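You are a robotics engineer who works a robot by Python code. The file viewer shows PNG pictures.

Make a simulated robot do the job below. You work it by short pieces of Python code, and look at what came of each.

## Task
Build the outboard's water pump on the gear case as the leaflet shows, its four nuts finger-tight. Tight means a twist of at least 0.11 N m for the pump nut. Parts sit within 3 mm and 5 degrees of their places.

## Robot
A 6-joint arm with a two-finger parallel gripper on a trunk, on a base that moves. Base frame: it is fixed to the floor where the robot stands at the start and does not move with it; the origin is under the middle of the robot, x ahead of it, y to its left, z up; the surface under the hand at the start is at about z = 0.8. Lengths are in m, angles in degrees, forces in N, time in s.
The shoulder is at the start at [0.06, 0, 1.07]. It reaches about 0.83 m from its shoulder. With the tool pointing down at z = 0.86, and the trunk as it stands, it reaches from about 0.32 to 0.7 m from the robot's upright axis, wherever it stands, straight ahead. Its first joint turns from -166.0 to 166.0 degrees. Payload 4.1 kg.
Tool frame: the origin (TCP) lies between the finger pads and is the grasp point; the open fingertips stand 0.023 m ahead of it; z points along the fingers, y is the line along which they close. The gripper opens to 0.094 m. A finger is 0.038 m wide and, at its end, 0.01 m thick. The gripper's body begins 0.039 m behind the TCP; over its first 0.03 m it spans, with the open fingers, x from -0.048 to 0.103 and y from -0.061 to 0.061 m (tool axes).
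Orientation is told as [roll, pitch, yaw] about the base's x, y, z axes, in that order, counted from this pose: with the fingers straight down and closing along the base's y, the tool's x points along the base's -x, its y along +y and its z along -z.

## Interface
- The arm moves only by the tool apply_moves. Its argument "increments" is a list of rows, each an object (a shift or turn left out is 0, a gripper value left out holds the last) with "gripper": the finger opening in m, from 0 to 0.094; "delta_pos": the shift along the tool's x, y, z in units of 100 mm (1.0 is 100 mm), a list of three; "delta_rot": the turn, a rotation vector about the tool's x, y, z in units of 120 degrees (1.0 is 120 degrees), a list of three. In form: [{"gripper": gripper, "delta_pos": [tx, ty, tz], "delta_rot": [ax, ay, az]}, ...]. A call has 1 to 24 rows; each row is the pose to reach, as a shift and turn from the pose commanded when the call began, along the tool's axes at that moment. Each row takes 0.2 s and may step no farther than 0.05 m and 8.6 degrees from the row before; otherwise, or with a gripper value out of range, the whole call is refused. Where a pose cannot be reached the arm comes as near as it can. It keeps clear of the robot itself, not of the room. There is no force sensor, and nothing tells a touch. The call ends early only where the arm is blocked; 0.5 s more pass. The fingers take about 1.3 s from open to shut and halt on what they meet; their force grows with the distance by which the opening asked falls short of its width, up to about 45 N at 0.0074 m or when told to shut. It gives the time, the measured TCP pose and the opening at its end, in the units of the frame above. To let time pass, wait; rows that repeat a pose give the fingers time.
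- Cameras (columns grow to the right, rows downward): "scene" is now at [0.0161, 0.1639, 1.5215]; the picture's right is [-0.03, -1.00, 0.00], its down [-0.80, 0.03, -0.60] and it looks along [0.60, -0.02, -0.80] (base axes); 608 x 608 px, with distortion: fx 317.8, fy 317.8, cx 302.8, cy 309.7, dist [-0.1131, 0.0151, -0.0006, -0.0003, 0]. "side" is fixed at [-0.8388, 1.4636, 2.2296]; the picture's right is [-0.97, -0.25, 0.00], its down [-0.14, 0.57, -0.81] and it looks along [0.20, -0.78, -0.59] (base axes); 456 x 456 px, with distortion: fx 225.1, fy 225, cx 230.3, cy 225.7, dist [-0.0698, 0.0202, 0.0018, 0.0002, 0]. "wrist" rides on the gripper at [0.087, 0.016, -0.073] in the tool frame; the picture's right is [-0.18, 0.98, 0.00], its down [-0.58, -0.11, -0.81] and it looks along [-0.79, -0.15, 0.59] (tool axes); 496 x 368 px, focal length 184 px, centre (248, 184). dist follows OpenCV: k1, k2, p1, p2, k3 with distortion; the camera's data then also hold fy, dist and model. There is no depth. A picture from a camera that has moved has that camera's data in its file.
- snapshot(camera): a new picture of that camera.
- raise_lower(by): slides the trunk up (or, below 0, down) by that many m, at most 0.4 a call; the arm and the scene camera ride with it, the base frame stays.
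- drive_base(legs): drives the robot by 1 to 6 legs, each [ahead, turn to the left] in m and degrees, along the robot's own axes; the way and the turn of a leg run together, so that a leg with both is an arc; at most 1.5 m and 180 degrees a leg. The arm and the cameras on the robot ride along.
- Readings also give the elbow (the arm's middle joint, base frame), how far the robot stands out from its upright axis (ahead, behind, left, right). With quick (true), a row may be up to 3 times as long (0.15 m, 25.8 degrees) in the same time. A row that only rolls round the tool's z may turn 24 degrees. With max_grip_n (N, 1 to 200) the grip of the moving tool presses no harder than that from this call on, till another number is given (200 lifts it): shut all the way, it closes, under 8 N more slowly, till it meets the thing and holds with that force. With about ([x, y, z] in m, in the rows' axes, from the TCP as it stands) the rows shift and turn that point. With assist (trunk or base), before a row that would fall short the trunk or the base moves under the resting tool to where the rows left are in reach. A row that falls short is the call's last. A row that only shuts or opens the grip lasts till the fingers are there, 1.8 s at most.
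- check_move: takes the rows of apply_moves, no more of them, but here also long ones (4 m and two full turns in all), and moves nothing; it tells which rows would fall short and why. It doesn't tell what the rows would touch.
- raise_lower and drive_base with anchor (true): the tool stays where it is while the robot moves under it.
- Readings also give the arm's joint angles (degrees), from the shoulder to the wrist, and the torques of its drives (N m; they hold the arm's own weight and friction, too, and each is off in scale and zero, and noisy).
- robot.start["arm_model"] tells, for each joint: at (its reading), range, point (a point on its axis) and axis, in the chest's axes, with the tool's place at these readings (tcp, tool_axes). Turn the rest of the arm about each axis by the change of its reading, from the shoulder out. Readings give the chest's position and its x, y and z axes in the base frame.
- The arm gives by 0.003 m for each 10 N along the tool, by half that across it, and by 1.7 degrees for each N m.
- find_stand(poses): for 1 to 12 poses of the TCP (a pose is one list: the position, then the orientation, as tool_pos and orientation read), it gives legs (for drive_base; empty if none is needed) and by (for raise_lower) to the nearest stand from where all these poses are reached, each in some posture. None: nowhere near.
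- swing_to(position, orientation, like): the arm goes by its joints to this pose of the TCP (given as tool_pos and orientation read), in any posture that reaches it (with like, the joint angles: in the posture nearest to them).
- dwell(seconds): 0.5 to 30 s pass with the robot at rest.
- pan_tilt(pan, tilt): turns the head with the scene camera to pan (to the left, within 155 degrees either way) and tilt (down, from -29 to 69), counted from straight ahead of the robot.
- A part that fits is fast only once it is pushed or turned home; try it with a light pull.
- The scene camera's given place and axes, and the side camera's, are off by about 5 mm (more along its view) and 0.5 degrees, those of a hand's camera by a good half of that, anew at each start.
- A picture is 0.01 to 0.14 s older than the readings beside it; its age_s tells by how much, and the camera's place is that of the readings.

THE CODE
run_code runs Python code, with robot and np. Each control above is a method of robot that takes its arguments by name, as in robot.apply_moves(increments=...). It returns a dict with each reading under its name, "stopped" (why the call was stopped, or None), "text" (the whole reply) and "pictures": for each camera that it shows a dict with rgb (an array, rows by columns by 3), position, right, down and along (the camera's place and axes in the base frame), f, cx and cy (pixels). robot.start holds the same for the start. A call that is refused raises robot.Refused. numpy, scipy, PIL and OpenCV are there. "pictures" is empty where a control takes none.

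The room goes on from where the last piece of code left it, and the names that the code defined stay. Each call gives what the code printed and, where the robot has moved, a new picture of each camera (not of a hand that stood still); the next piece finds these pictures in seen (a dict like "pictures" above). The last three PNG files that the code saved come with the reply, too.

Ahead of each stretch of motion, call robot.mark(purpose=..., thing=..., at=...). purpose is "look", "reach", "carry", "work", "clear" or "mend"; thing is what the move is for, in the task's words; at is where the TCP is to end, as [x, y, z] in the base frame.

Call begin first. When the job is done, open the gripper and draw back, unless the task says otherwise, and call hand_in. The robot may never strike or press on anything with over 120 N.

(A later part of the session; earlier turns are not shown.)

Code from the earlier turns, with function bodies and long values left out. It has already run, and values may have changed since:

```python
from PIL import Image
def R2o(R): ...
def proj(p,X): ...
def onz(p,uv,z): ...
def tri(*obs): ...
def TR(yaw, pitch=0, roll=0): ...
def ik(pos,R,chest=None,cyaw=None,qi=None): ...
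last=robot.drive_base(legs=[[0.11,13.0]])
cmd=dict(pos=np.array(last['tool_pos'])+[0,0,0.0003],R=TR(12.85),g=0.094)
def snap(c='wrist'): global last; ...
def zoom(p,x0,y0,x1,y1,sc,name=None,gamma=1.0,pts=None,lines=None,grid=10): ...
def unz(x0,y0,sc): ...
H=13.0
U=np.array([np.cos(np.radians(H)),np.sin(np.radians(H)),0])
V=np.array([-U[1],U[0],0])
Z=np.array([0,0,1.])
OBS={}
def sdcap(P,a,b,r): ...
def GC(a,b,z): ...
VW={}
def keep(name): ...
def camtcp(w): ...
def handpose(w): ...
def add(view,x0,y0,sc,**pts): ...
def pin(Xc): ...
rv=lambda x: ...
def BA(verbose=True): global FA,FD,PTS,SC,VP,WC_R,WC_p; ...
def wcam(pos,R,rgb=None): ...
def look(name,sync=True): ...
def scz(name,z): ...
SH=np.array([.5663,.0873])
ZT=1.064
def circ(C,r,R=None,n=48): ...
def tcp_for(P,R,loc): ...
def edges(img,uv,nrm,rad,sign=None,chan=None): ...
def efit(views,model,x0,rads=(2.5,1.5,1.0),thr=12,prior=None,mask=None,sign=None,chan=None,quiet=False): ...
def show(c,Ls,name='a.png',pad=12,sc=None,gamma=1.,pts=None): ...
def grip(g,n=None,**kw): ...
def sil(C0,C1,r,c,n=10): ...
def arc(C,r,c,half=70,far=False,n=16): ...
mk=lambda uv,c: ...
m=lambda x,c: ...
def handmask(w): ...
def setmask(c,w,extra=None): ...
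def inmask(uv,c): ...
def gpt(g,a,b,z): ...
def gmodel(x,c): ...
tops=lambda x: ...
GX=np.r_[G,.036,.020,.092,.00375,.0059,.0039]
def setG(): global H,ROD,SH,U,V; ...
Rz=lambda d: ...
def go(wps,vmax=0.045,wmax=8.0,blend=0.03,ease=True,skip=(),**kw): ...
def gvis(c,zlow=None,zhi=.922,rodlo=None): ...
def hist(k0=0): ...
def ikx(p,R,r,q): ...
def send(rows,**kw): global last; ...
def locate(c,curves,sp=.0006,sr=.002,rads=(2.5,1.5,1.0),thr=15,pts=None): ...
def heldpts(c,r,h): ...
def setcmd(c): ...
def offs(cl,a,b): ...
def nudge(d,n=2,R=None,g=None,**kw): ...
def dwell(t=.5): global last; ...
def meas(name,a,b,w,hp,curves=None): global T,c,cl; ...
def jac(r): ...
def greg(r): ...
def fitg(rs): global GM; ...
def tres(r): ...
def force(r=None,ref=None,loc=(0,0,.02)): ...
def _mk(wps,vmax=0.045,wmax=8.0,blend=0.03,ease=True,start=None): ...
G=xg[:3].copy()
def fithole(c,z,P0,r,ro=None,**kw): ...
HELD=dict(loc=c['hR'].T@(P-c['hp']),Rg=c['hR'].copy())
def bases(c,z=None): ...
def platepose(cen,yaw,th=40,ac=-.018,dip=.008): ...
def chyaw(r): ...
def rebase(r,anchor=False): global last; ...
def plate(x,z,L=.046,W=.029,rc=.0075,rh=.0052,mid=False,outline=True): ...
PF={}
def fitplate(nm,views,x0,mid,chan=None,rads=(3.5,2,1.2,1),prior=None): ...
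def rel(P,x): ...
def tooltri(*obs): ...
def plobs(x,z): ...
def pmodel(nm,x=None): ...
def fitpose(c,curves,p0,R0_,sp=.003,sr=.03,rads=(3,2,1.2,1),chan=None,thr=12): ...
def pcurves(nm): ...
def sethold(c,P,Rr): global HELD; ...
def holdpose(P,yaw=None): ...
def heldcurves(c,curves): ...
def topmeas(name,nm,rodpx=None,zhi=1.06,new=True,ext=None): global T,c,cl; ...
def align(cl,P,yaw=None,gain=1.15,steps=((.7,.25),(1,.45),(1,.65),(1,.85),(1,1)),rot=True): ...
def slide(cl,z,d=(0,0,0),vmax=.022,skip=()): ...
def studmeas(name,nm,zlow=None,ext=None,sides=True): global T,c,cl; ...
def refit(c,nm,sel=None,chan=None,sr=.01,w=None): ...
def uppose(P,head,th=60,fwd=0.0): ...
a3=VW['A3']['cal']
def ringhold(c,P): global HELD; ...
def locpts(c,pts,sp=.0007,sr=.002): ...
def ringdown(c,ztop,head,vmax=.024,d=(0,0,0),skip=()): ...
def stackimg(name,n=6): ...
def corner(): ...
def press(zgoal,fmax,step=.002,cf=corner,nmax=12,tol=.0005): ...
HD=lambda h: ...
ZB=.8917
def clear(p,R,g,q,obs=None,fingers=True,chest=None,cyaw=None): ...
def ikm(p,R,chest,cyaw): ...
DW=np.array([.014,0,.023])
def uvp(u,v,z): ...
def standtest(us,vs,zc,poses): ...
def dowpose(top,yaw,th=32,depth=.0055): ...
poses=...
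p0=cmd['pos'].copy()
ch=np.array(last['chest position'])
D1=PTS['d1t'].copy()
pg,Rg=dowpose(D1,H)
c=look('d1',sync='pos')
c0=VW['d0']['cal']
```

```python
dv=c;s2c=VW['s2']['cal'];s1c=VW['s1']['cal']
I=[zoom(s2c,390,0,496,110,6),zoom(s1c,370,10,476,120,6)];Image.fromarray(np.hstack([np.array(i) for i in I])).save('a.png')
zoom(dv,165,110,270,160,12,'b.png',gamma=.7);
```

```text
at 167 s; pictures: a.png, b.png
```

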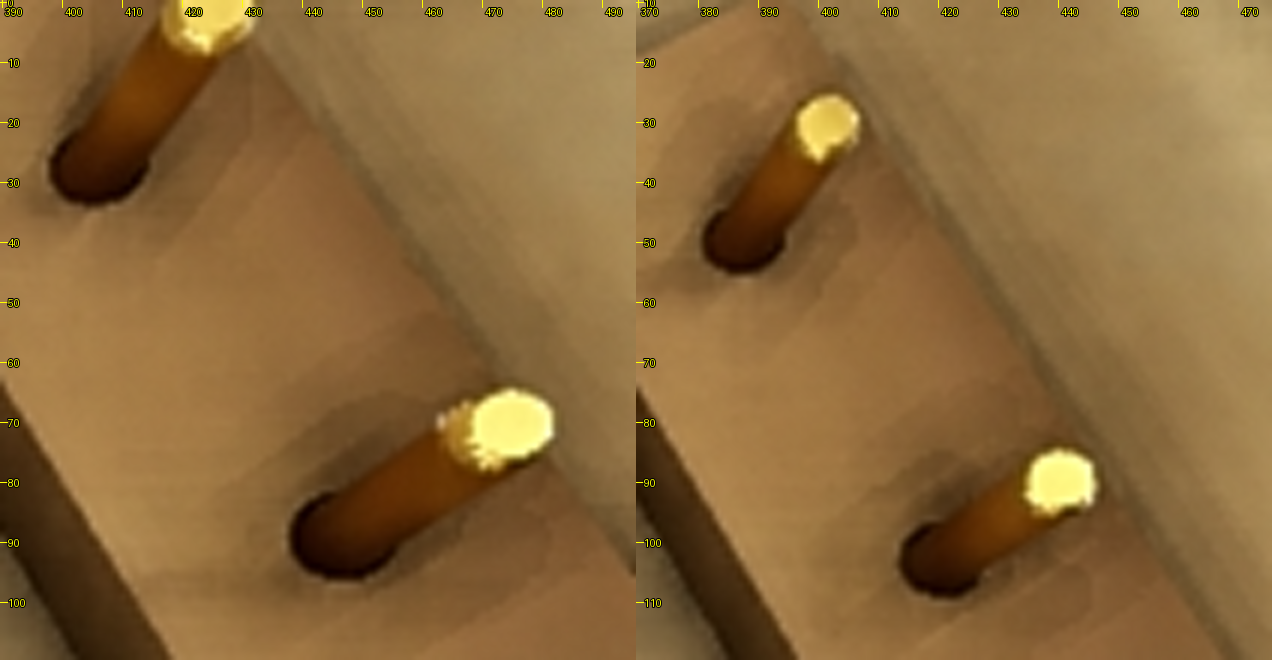

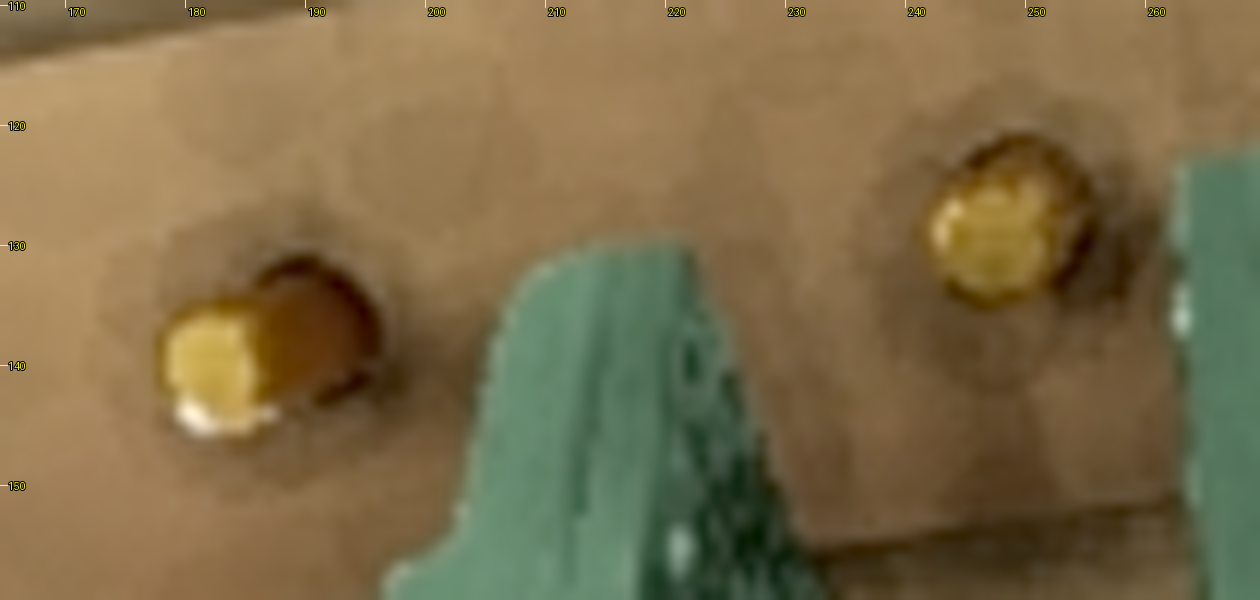

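```python
fb=unz(165,110,12);f1=lambda a,b:unz(370,10,6)(a-636,b)
for nm,o in dict(d1top=((dv,fb(997,236)),(s1c,f1(829,123)),(a3,unz(0,0,5)(224,462))),d1hole=((dv,fb(1024,208)),(s1c,f1(743,240)),(s2c,unz(390,0,6)(99,167))),d2top=((dv,fb(212,361)),(s1c,f1(1062,481)),(a3,unz(0,0,5)(541,755))),d2hole=((dv,fb(304,329)),(s1c,f1(941,559)),(s2c,unz(390,0,6)(343,536)))).items(): print(nm,*tri(*o))
D1=onz(dv,fb(997,236),.826);D2=onz(dv,fb(212,361),.826);print(D1,D2)
pg,Rg=dowpose(D1,H,depth=.005)
go([(pg,Rg,.018)],vmax=.012,skip=('holder','dowels'));force();grip(0,25);force();c=look('d2',sync=False)
show(c,[circ(D1,.0033),circ(np.r_[D1[:2],.808],.0049)],'a.png',pad=25,gamma=.7);print(c['hR'].T@(D1-c['hp']))
```

```text
d1top [ 0.6289 -0.0523  0.8268] [0.0013 0.001  0.0003]
d1hole [ 0.6285 -0.0523  0.8106] [0.0011 0.001  0.0001]
d2top [ 0.6397 -0.1012  0.8269] [0.0011 0.001  0.0001]
d2hole [ 0.6392 -0.1011  0.8111] [0.0002 0.0005 0.0004]
[ 0.6278 -0.0518  0.826 ] [ 0.6389 -0.101   0.826 ]
rows 4 ik 0 q end [-2.4 45.1  0.  81.4  1.7 85.5  2.5] max step 1.2 clear {'oldimp': (0.0164, 'lug', 3), 'bench': (0.0035, 'hand', 3)}
t 168.7 cmd [ 0.6513 -0.0466  0.8331] err mm [1.1 0.1 2.9] deg [-0.1 -0.2 -0.3] w 0.0196 tau [-0.88, -16.34, -0.31, -4.28, 0.12, 0.32, 0.0] chest z 0.9597 stopped None
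force U,V,Z [2.8 0.  6.1] tau res [ 0.19  3.25  2.02  0.07 -0.16 -0.11]
t 169.8 cmd [ 0.6513 -0.0466  0.8331] err mm [ 1.7 -2.3  1.8] deg [ 0.1 -0.1 -0.1] w 0.0068 tau [-2.41, -16.44, -0.09, -4.39, 0.87, 0.32, 0.02] chest z 0.9597 stopped None
force U,V,Z [ 2.8 -3.7  5.9] tau res [-1.34  3.17  1.91  0.82 -0.16 -0.09]
look d2 true-cmd mm [ 1.5 -2.5  2.3] deg [ 0.1  -0.01 -0.07]
show a.png origin 216 95 sc 13
[0.0162 0.0028 0.0212]
at 170 s; pictures: scene, wrist, side, a.png
```

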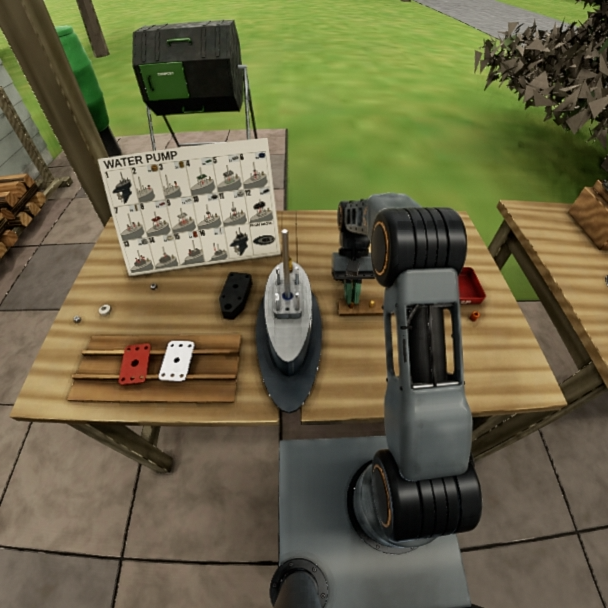

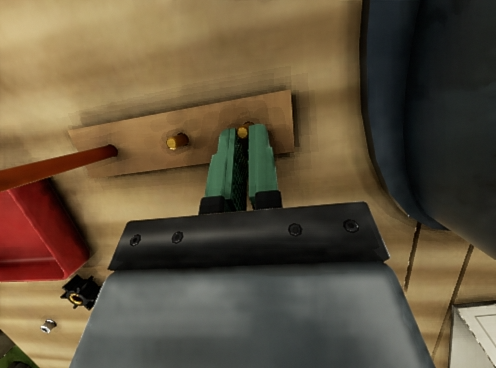

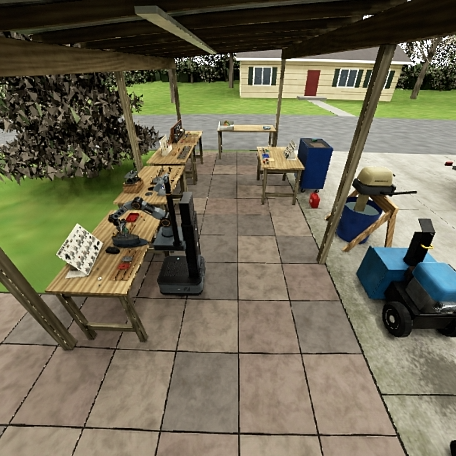

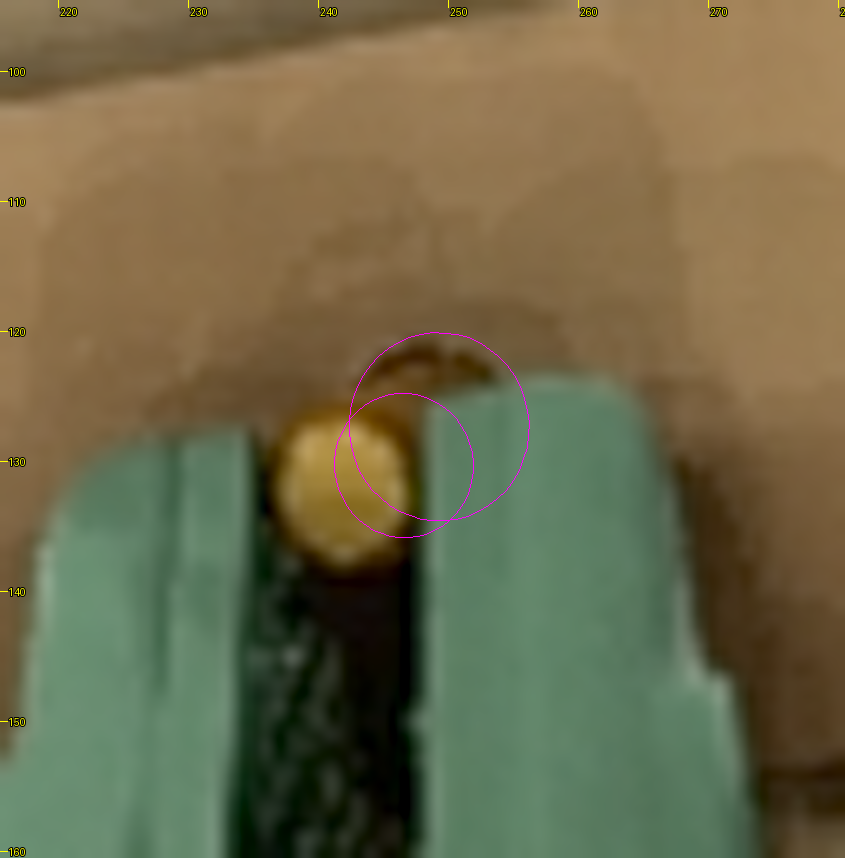

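```python
OBS['holder']=(OBS['holder'][0]*[1,1,0]+[0,0,.8115],0)
def dowpose(top,yaw,th=24,depth=.006,s_=.0035): R=TR(yaw,-th);return np.array(top)-depth*Z-R@np.array([.019-s_,0,.023]),R
for th in(22,24,26):
  for dy in(-10,-7,7,10):
    for nm,a,y0 in[('near',-.036,H+180),('far',.036,H)]:
        p,R=dowpose(GC(a,0,.912),y0+dy,th);q,e=ikm(p,R,None,None)
        print(th,dy,nm,e,{k:v for k,v in clear(p,R,.0068,q).items() if v[0]<.008})
  p,R=dowpose(D1,H,th);print(clear(p,R,.018,ik(p,R)[0])['holder'])
```

```text
22 -10 near 0.0 {'shaft': (0.0049, 'cam'), 'studs': (-0.0008, 'finger')}
22 -10 far 0.0 {'shaft': (0.0049, 'cam'), 'studs': (-0.0008, 'finger'), 'rod': (0.005, 'finger')}
22 -7 near 0.0 {'shaft': (0.003, 'cam'), 'studs': (-0.0005, 'finger')}
22 -7 far 0.0 {'shaft': (0.003, 'cam'), 'studs': (-0.0005, 'finger'), 'rod': (0.0054, 'finger')}
22 7 near 0.0 {'shaft': (-0.0055, 'cam'), 'studs': (-0.0007, 'finger')}
22 7 far 0.0 {'shaft': (-0.0055, 'cam'), 'studs': (-0.0007, 'finger'), 'rod': (0.0055, 'finger')}
22 10 near 0.0 {'shaft': (-0.0073, 'cam'), 'studs': (-0.0009, 'finger')}
22 10 far 0.0 {'shaft': (-0.0073, 'cam'), 'studs': (-0.0009, 'finger'), 'rod': (0.005, 'finger')}
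(0.0006, 'finger')
24 -10 near 0.0 {'shaft': (0.0053, 'cam'), 'studs': (-0.0006, 'finger'), 'stack': (0.0076, 'finger')}
24 -10 far 0.0 {'shaft': (0.0053, 'cam'), 'studs': (-0.0006, 'finger'), 'rod': (0.0037, 'finger'), 'stack': (0.0076, 'finger')}
24 -7 near 0.0 {'shaft': (0.0035, 'cam'), 'studs': (0.0001, 'finger'), 'stack': (0.0079, 'finger')}
24 -7 far 0.0 {'shaft': (0.0035, 'cam'), 'studs': (0.0001, 'finger'), 'rod': (0.0041, 'finger'), 'stack': (0.0079, 'finger')}
24 7 near 0.0 {'shaft': (-0.0051, 'cam'), 'studs': (-0.0005, 'finger'), 'stack': (0.0079, 'finger')}
24 7 far 0.0 {'shaft': (-0.0051, 'cam'), 'studs': (-0.0005, 'finger'), 'rod': (0.0042, 'finger'), 'stack': (0.0079, 'finger')}
24 10 near 0.0 {'shaft': (-0.0067, 'cam'), 'studs': (-0.0009, 'finger'), 'stack': (0.0076, 'finger')}
24 10 far 0.0 {'shaft': (-0.0067, 'cam'), 'studs': (-0.0009, 'finger'), 'rod': (0.0037, 'finger'), 'stack': (0.0076, 'finger')}
(-0.0002, 'finger')
26 -10 near 0.0 {'shaft': (0.0059, 'cam'), 'studs': (0.0001, 'finger'), 'stack': (0.007, 'finger')}
26 -10 far 0.0 {'shaft': (0.0059, 'cam'), 'studs': (0.0001, 'finger'), 'rod': (0.0024, 'finger'), 'stack': (0.007, 'finger')}
26 -7 near 0.0 {'shaft': (0.0041, 'cam'), 'studs': (0.0006, 'finger'), 'stack': (0.0073, 'finger')}
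26 -7 far 0.0 {'shaft': (0.0041, 'cam'), 'studs': (0.0006, 'finger'), 'rod': (0.0028, 'finger'), 'stack': (0.0073, 'finger')}
26 7 near 0.0 {'shaft': (-0.0046, 'cam'), 'studs': (0.0002, 'finger'), 'stack': (0.0073, 'finger')}
26 7 far 0.0 {'shaft': (-0.0046, 'cam'), 'studs': (0.0002, 'finger'), 'rod': (0.0028, 'finger'), 'stack': (0.0073, 'finger')}
26 10 near 0.0 {'shaft': (-0.0064, 'cam'), 'studs': (-0.0005, 'finger'), 'stack': (0.007, 'finger')}
26 10 far 0.0 {'shaft': (-0.0064, 'cam'), 'studs': (-0.0005, 'finger'), 'rod': (0.0024, 'finger'), 'stack': (0.007, 'finger')}
(-0.0009, 'finger')
at 170 s; pictures: none, as the robot has not moved
```

```python
robot.mark(purpose='mend',thing='dowel',at=list(dowpose(D1,H,27,.005)[0]))
D1[2]=D2[2]=.8268
pg,Rg=dowpose(D1,H,27,.0048,.0038)
grip(.016)
go([(pg+.004*Z,Rg,.016)],skip=('holder','dowels'));c=look('d3',sync='pos');force()
show(c,[circ(D1,.0033),circ(np.r_[D1[:2],.8105],.0049)],'a.png',pad=20,gamma=.7);
```

```text
t 170.6 cmd [ 0.6513 -0.0466  0.8331] err mm [1.4 2.3 0.7] deg [ 0.1 -0.2  0.1] w 0.0153 tau [0.86, -16.28, 0.02, -4.4, -0.68, 0.5, 0.1] chest z 0.9596 stopped None
rows 3 ik 0 q end [-2.4 41.5  0.  85.2  1.5 80.3  2.6] max step 2.6 clear {'oldimp': (0.0218, 'lug', 0), 'bench': (0.0066, 'hand', 0)}
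t 171.7 cmd [ 0.6512 -0.0466  0.8396] err mm [ 0.2 -1.   0.2] deg [ 0.  -0.1 -0.2] w 0.0159 tau [-1.07, -19.11, -0.18, -6.23, 0.03, 0.69, 0.09] chest z 0.9596 stopped None
look d3 true-cmd mm [ 0.  -1.2  0.8] deg [-0.02 -0.02 -0.25]
force U,V,Z [ 1.1  0.1 -1. ] tau res [-0.   -0.15  0.11 -0.02  0.28 -0.02]
show a.png origin 219 99 sc 14
at 172 s; pictures: scene, wrist, side, a.png
```

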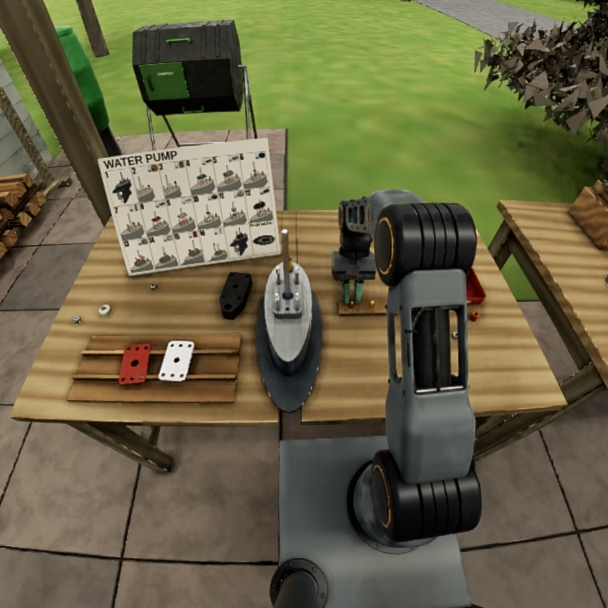

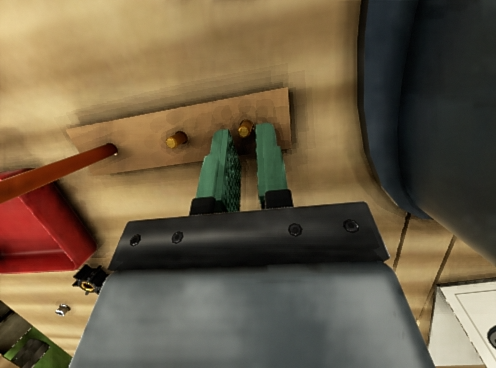

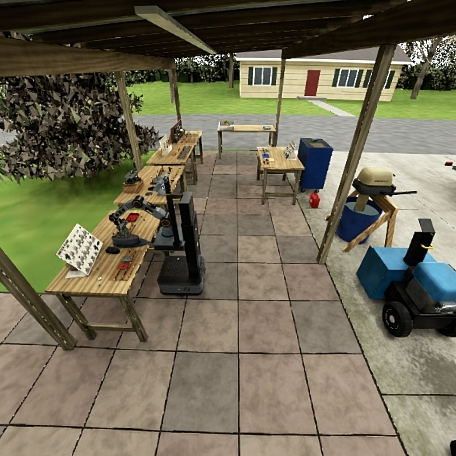

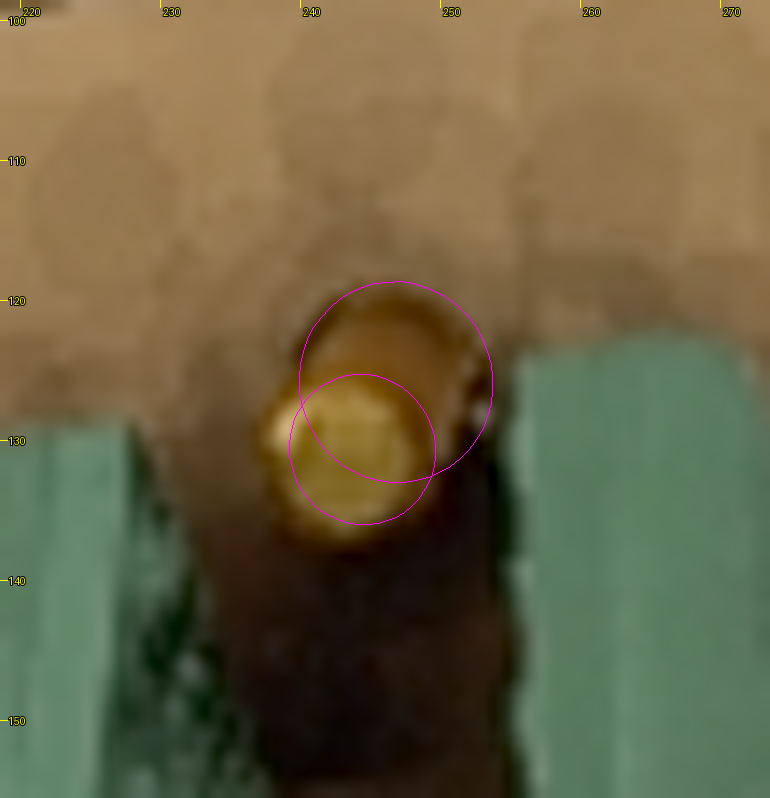

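```python
def ptmove(p,n=3,g=None):
    return nudge(np.array(p)-cmd['pos'],n=n,g=g)
D1=onz(c,(243.2,131),.8268);print(D1,c['hR'].T@(D1-c['hp']))
pg,Rg=dowpose(D1,H,27,.0046,.0038);ref=last
ptmove(pg);F=force(ref=ref)
if F[2]>2.5: nudge(.0015*Z);force(ref=ref)
grip(0,30);force(ref=ref);c=look('d4',sync=False);print(c['hR'].T@(D1-c['hp']))
I=[show(c,[circ(D1,.0033),circ(np.r_[D1[:2],.8105],.0049)],'a.png',pad=20,gamma=.7)]
```

```text
[ 0.628  -0.0526  0.8268] [0.0149 0.0003 0.0229]
t 172.7 cmd [ 0.6515 -0.0474  0.8358] err mm [-0.8  1.5 -1.5] deg [ 0.  -0.1 -0.2] w 0.0159 tau [-1.35, -17.86, -0.17, -6.08, 0.0, 0.61, 0.1] chest z 0.9597 stopped None
force U,V,Z [ 0.2 -0.2  1.6] tau res [-0.28  1.32  0.12 -0.03 -0.08  0.01]
t 173.8 cmd [ 0.6515 -0.0474  0.8358] err mm [-0.8  1.3 -1.5] deg [-0.1 -0.1 -0.2] w 0.0064 tau [-1.34, -18.39, -0.12, -6.2, -0.01, 0.65, 0.12] chest z 0.9596 stopped None
force U,V,Z [ 0.1 -0.2  0.9] tau res [-0.27  0.79  0.   -0.04 -0.04  0.03]
look d4 true-cmd mm [-0.1  1.  -0.8] deg [-0.04 -0.08 -0.2 ]
[ 0.0178 -0.0011  0.0182]
show a.png origin 214 100 sc 14
at 174 s; pictures: scene, wrist, side, a.png
```

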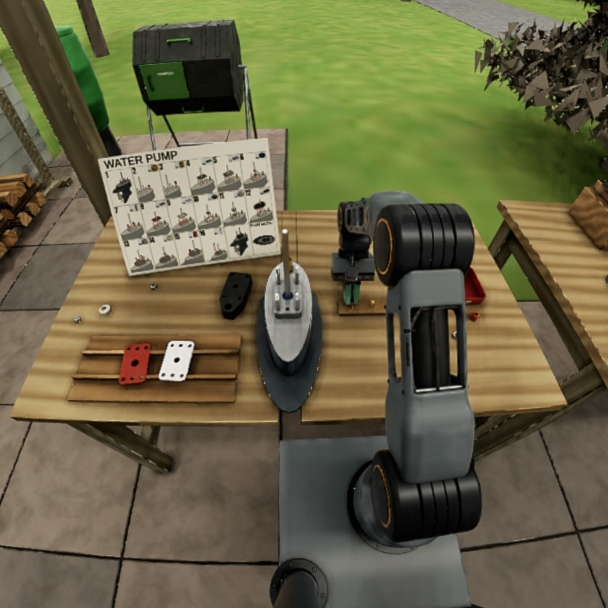

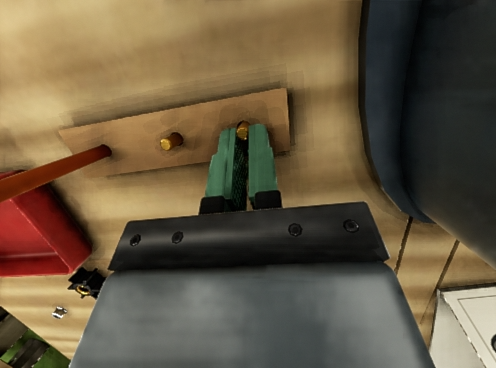

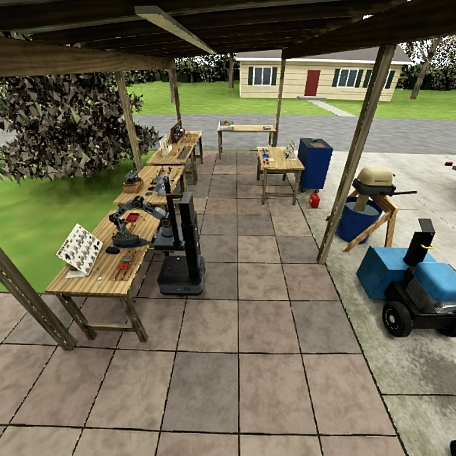

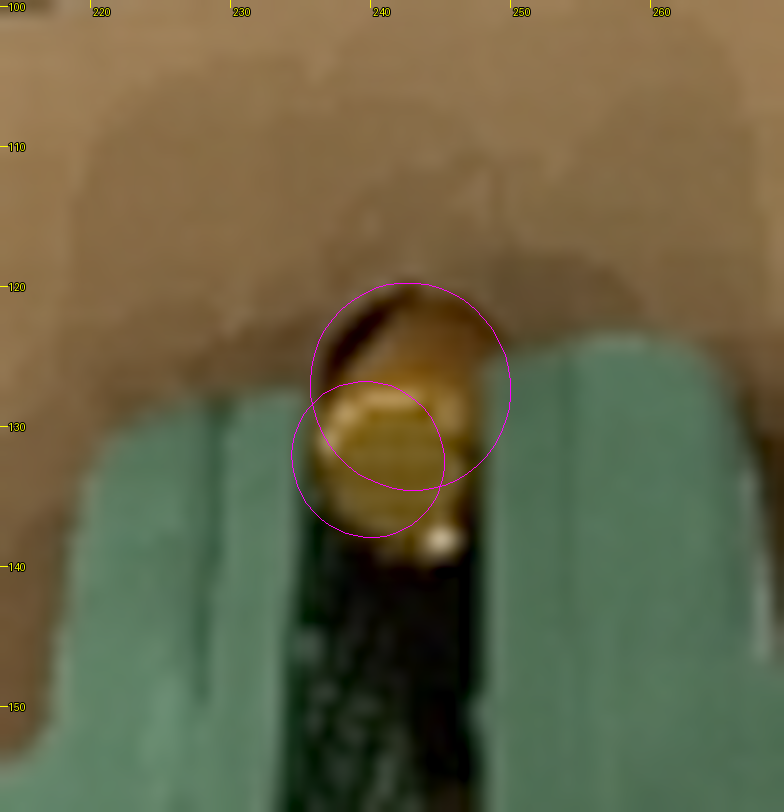

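```python
import inspect
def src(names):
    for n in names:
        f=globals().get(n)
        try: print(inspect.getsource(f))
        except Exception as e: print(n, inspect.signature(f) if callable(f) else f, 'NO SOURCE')
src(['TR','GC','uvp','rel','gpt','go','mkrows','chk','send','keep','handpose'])
```

```text
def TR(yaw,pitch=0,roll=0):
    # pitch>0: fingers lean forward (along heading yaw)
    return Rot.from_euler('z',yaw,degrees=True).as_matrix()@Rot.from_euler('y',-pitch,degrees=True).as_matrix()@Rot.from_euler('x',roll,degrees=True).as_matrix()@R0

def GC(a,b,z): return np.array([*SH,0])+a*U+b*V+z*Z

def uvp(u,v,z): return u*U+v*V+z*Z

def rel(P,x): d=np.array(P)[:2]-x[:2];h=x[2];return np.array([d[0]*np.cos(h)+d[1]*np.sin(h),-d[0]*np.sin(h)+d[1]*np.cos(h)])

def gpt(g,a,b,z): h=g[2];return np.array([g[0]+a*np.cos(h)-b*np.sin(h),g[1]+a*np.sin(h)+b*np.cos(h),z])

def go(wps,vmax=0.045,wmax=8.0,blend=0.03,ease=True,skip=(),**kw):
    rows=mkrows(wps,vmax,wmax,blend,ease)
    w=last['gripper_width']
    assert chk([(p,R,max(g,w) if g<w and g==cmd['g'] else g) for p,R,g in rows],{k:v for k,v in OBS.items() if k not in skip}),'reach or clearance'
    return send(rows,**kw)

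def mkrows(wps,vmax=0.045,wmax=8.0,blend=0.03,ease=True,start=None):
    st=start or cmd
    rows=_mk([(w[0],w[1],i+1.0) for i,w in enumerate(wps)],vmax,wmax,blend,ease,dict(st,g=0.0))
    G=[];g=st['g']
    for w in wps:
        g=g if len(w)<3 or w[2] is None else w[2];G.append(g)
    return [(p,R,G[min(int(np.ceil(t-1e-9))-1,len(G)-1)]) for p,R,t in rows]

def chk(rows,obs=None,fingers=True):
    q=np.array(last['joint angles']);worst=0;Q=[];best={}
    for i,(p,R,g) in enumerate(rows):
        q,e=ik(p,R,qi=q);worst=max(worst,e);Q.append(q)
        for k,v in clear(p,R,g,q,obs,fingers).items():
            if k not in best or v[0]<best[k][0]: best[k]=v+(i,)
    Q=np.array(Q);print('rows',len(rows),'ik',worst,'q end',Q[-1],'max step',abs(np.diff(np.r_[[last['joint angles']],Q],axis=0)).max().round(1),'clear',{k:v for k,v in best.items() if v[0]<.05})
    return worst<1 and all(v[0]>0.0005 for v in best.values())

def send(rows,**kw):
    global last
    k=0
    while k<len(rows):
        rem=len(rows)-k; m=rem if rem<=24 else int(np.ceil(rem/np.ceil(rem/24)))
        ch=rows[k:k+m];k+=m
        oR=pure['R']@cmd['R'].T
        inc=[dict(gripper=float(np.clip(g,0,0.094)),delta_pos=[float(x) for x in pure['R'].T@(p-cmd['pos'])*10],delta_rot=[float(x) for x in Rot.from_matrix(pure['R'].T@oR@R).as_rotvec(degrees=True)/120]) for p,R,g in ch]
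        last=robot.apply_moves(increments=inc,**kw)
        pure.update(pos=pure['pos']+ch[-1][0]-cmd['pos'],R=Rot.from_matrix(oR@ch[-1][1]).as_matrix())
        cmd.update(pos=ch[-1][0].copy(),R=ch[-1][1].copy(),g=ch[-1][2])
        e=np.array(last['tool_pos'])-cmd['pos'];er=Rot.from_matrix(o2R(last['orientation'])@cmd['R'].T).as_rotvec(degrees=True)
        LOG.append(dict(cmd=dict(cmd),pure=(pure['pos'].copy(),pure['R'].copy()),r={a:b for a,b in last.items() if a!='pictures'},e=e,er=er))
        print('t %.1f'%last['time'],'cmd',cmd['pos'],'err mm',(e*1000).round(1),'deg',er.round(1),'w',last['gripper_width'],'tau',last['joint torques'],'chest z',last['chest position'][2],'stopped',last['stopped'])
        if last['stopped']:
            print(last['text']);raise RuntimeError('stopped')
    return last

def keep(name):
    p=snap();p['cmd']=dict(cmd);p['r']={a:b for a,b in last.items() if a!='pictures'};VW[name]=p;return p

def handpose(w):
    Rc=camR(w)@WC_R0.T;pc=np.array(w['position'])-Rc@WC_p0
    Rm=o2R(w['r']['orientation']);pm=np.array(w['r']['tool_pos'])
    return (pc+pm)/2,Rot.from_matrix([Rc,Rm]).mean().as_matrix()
at 174 s; pictures: none, as the robot has not moved
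```

```python
sc=snap('scene');Image.fromarray(sc['rgb']).resize((1216,1216),Image.BICUBIC).save('a.png')
c=VW['d4']['cal'];zoom(c,200,90,290,180,10,'b.png',gamma=.8)
Image.fromarray(c['rgb'].astype(np.uint8)).resize((992,736),Image.BICUBIC).save('c.png')
print(c['hp'],R2o(c['hR']),G,GX,SH)
```

```text
[ 0.6514 -0.0463  0.835 ] [-0.0584 26.9292 12.4071] [0.5663 0.0874 0.2205] [0.5663 0.0874 0.2205 0.036  0.02   0.092  0.0037 0.0059 0.0039] [0.5663 0.0874]
at 174 s; pictures: a.png, b.png, c.png
```

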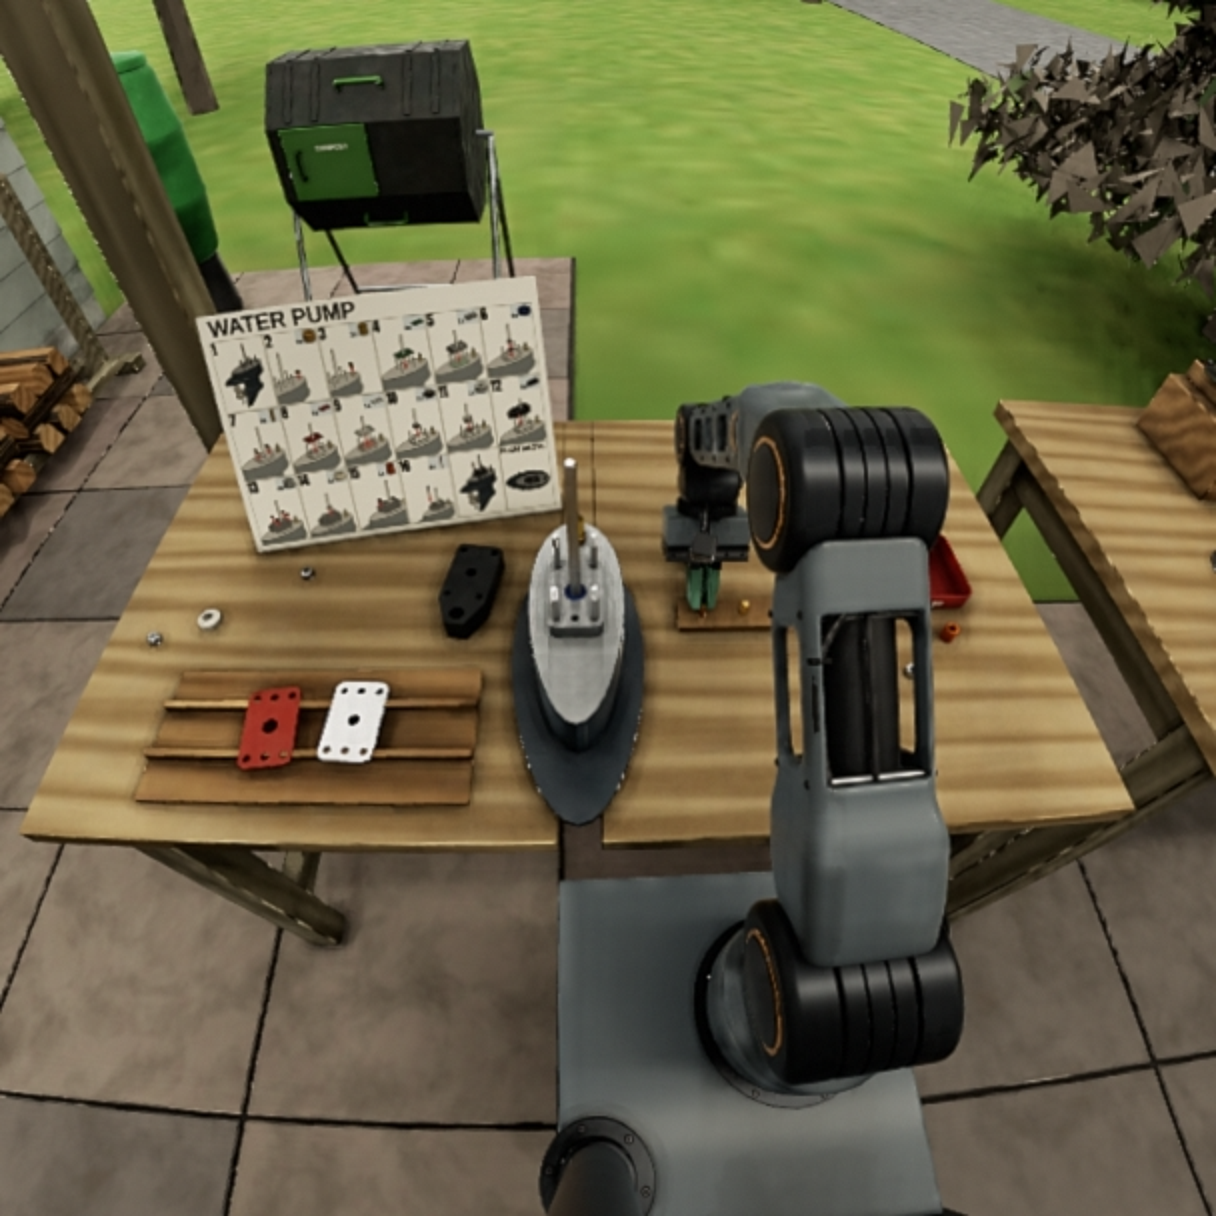

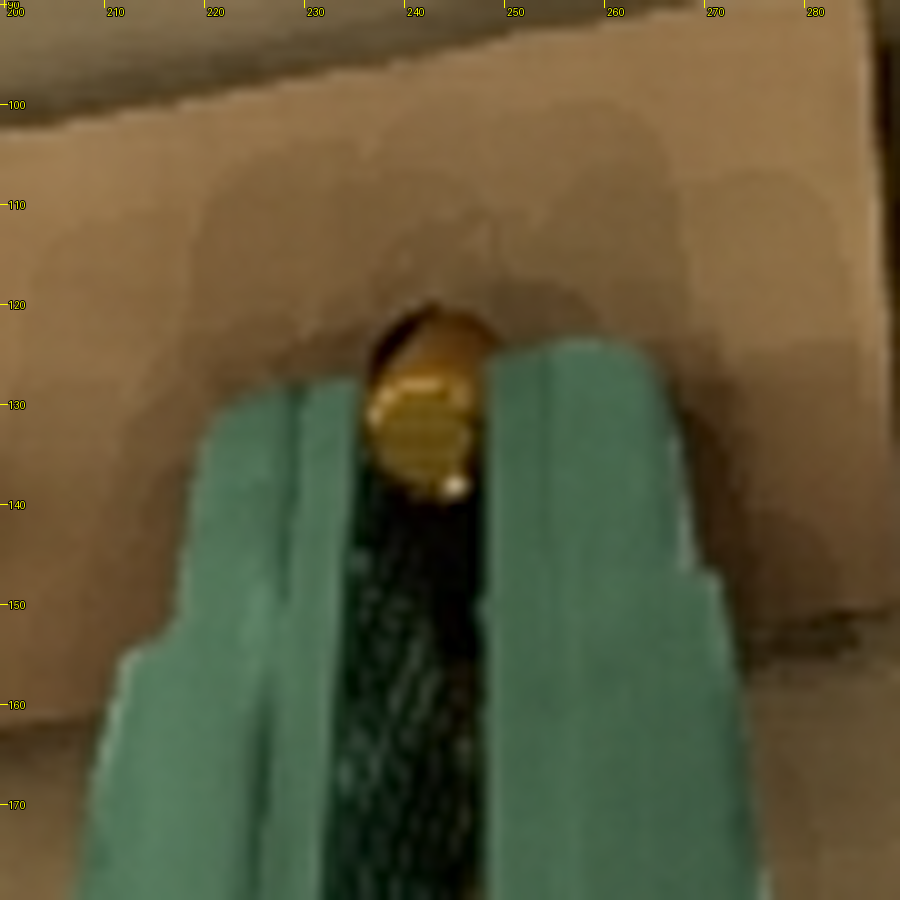

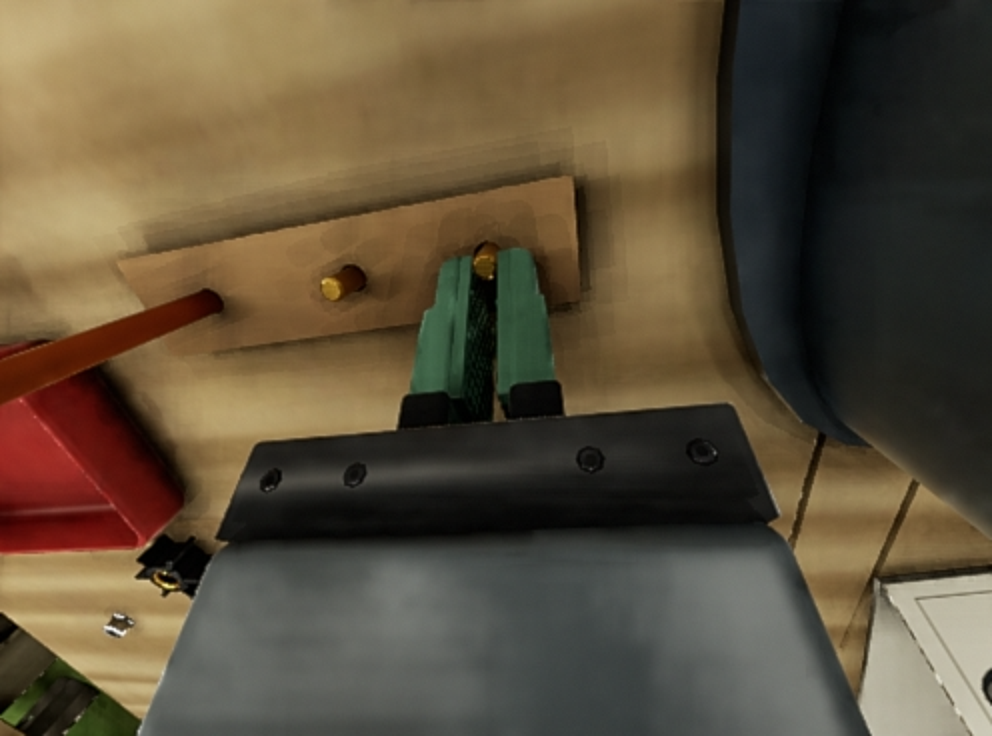

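```python
c=VW['d4']['cal']
P=onz(c,(241.7,133.3),.8268);print(P)
ringhold(c,P)
print(HELD, R2o(holdpose(P,H)[1]))
HELD['Rrel']=c['hR'].T@Rz(12.41)
print(R2o(holdpose(P,H)[1]))
q=np.array(last['joint angles'])
ob={k:v for k,v in OBS.items() if k not in('holder','dowels')}
for yaw in(H-6,):
  for z in(.975,.95,.93,.922,.912,.908):
    p,R=holdpose(GC(.036,0,z),yaw);q,e=ik(p,R,qi=q);print(z,q,e,{k:v for k,v in clear(p,R,.0064,q,ob).items() if v[0]<.012})
for yaw in(H+174,):
  for z in(.975,.95,.93,.922,.912,.908):
    p,R=holdpose(GC(-.036,0,z),yaw);q,e=ikm(p,R,np.array(last['chest position']),13.37);print(z,q,e,{k:v for k,v in clear(p,R,.0064,q,ob).items() if v[0]<.012})
```

```text
[ 0.6285 -0.0514  0.8268]
ring in hand [ 0.0172 -0.      0.0179]
{'loc': array([0.0172, 0.    , 0.0179]), 'Rrel': array([[ 0.8916, -0.0004,  0.4529],
       [-0.    , -1.    , -0.0009],
       [ 0.4529,  0.0008, -0.8916]])} [  -0.0584   26.9292 -167.3929]
[-0.0584 26.9292 12.6306]
0.975 [-16.9  37.8   0.   65.6  10.6 101.3  23.4] 0.0 {}
0.95 [-16.9  38.7   0.   68.4  10.5  97.7  22.7] 0.0 {'shaft': (0.0037, 'cam'), 'studs': (0.0043, 'finger')}
0.93 [-16.9  39.6   0.   70.3  10.4  94.9  22.2] 0.0 {'shaft': (0.0036, 'cam'), 'studs': (0.0028, 'finger'), 'rod': (0.0114, 'finger')}
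0.922 [-16.9  40.1   0.   71.   10.4  93.9  22. ] 0.0 {'shaft': (0.0036, 'cam'), 'studs': (0.0009, 'finger'), 'rod': (0.0078, 'finger')}
0.912 [-16.9  40.6   0.   71.8  10.4  92.5  21.7] 0.0 {'shaft': (0.0036, 'cam'), 'studs': (0.0005, 'finger'), 'rod': (0.0033, 'finger'), 'stack': (0.0074, 'finger')}
0.908 [-16.9  40.9   0.   72.1  10.4  92.   21.6] 0.0 {'shaft': (0.0037, 'cam'), 'studs': (0.0006, 'finger'), 'rod': (0.0014, 'finger'), 'stack': (0.0038, 'finger')}
0.975 [ -36.2   -6.     0.   125.2  -26.6   43.5 -120.4] 0.0 {}
0.95 [ -36.2   -3.8    0.   127.7  -29.    39.4 -117.1] 0.0 {'shaft': (0.0037, 'cam'), 'studs': (0.0043, 'finger')}
0.93 [ -36.2   -1.8    0.   129.5  -31.4   36.2 -114.1] 0.0 {'shaft': (0.0036, 'cam'), 'studs': (0.0028, 'finger')}
0.922 [ -36.2   -1.     0.   130.1  -32.6   34.9 -112.7] 0.0 {'shaft': (0.0036, 'cam'), 'studs': (0.0009, 'finger')}
0.912 [ -36.2    0.2    0.   130.8  -34.1   33.3 -110.8] 0.0 {'shaft': (0.0036, 'cam'), 'studs': (0.0005, 'finger'), 'stack': (0.0074, 'finger')}
0.908 [ -36.2    0.7    0.   131.1  -34.8   32.7 -110. ] 0.0 {'shaft': (0.0037, 'cam'), 'studs': (0.0006, 'finger'), 'stack': (0.0038, 'finger')}
at 174 s; pictures: none, as the robot has not moved
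```

```python
cmd['pos']=c['hp'].copy()
p1,R1=holdpose(GC(.036,0,.985),H-6);p2,R2=holdpose(GC(.036,0,.955),H-6)
robot.mark(purpose='carry',thing='dowel',at=[float(x) for x in holdpose(GC(.036,0,.912),H-6)[0]])
p0=cmd['pos'].copy()
go([(p0+.03*Z,None),(np.r_[p0[:2]+.01*V[:2],p1[2]-.01],R1),(p1-.045*V+.002*Z,R1),(p1,R1),(p1-.012*Z,R1)],skip=('holder','dowels'),vmax=.04,blend=.02)
c=look('d5',sync=False)
zoom(c,170,60,330,200,6,'a.png',gamma=.9,pts=proj(c,[GC(.036,0,ZB),GC(-.036,0,ZB),c['hp']+c['hR']@HELD['loc'],GC(0,0,ZT)]+[GC(i*.036,j*.02,.939) for i in(1,-1) for j in(1,-1)]))
```

```text
rows 12 ik 0 q end [-16.9  37.9   0.   65.9  10.6 101.   23.3] max step 4.9 clear {'shaft': (0.0118, 'cam', 11), 'studs': (0.0232, 'finger', 11), 'rod': (0.0351, 'finger', 11), 'oldimp': (0.0345, 'lug', 0), 'bench': (0.0171, 'hand', 0)}
t 176.5 cmd [0.6247 0.098  0.9812] err mm [2.6 0.7 1.1] deg [ 0.1  0.1 -0.2] w 0.0065 tau [-1.23, -18.89, 0.12, -6.94, 0.26, 0.49, 0.11] chest z 0.9596 stopped None
look d5 true-cmd mm [1.9 0.3 0.9] deg [ 0.19  0.12 -0.22]
at 177 s; pictures: scene, wrist, side, a.png
```

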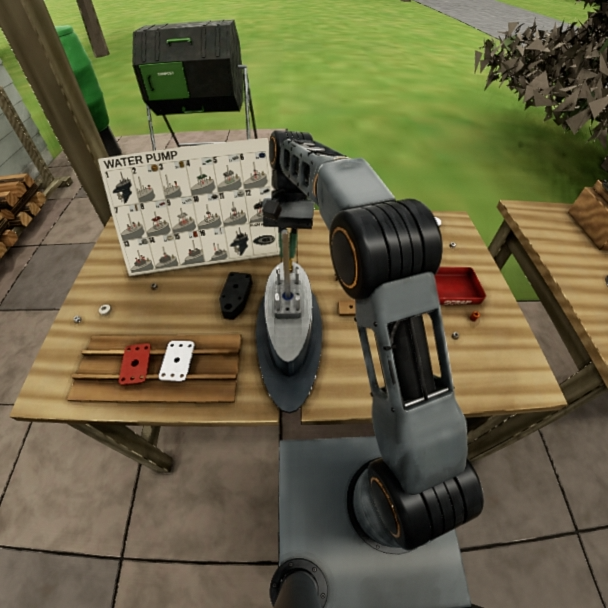

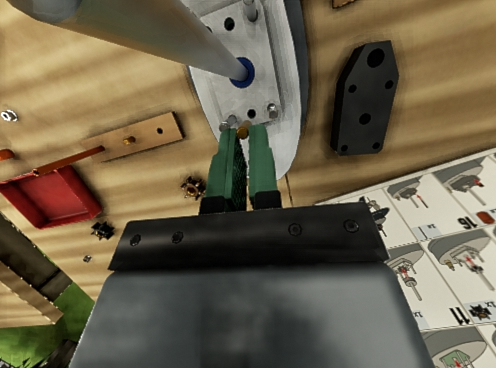

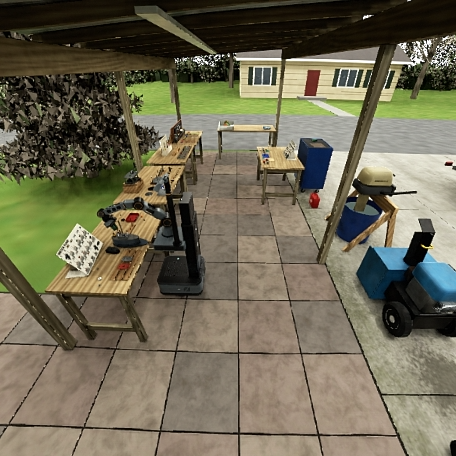

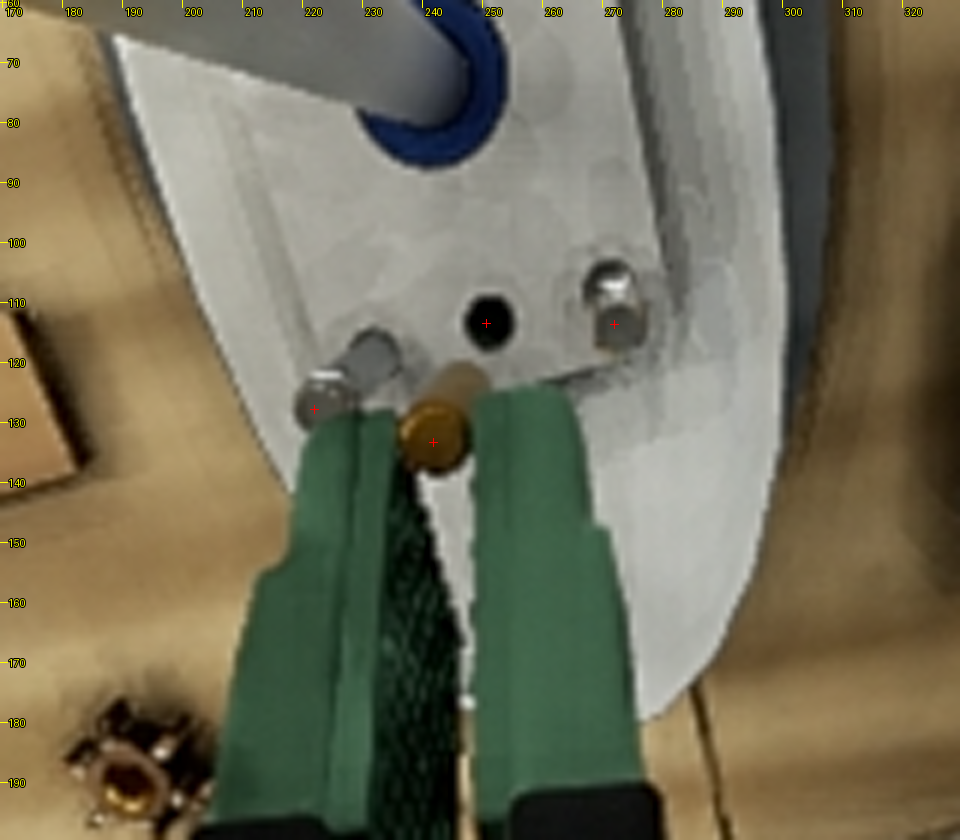

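```python
c=stackimg('d5')
def dowc(c,L=.0265):
    return heldcurves(c,[circ([0,0,0],.004,n=24),circ([0,0,-L],.004,n=24)])
setmask(c,.0065,[np.vstack(dowc(c))])
def cvb(c,z=ZB,zhi=.922):
    L=[]
    for i in(1,-1):
        for j in(1,-1): L+=sil(GC(i*.036,j*.02,z+.003),GC(i*.036,j*.02,zhi),GX[6],c,10)+[circ(GC(i*.036,j*.02,.939),.003,n=12)]
    return L+sil(GC(0,0,z+.003),GC(0,0,1.06),GX[7],c,40)
cl=locate(c,cvb);T=offs(cl,.036,0)
HF,r=fithole(cl,ZB,GC(.036,0,0),.0043);HN,r2=fithole(cl,ZB,GC(-.036,0,0),.0043);print(rel(HF,G),r,rel(HN,G),r2)
zoom(cl,225,100,280,150,18,'a.png',gamma=.9,lines=[(proj(cl,L),1) for L in dowc(cl)+[circ(HF,r[0])]+cvb(cl)])
zoom(cl,225,100,280,150,18,'b.png',gamma=.9)
```

```text
locate d mm [-0.41 -0.59  0.01] deg [ 0.2  -0.05  0.13] n 134 med px 0.21 sd [0.06 0.14 0.48]
held point z 0.9740  off mm U 1.39 V -0.55
fit [0.60103, 0.09538, 0.00429] n 49 med px 0.08 sd mm [0.07 0.07 0.05]
fit [0.5306, 0.07999, 0.00435] n 49 med px 0.09 sd mm [0.05 0.06 0.04]
[0.0356 0.0002] [0.0043] [-0.0365  0.0006] [0.0043]
at 177 s; pictures: a.png, b.png
```

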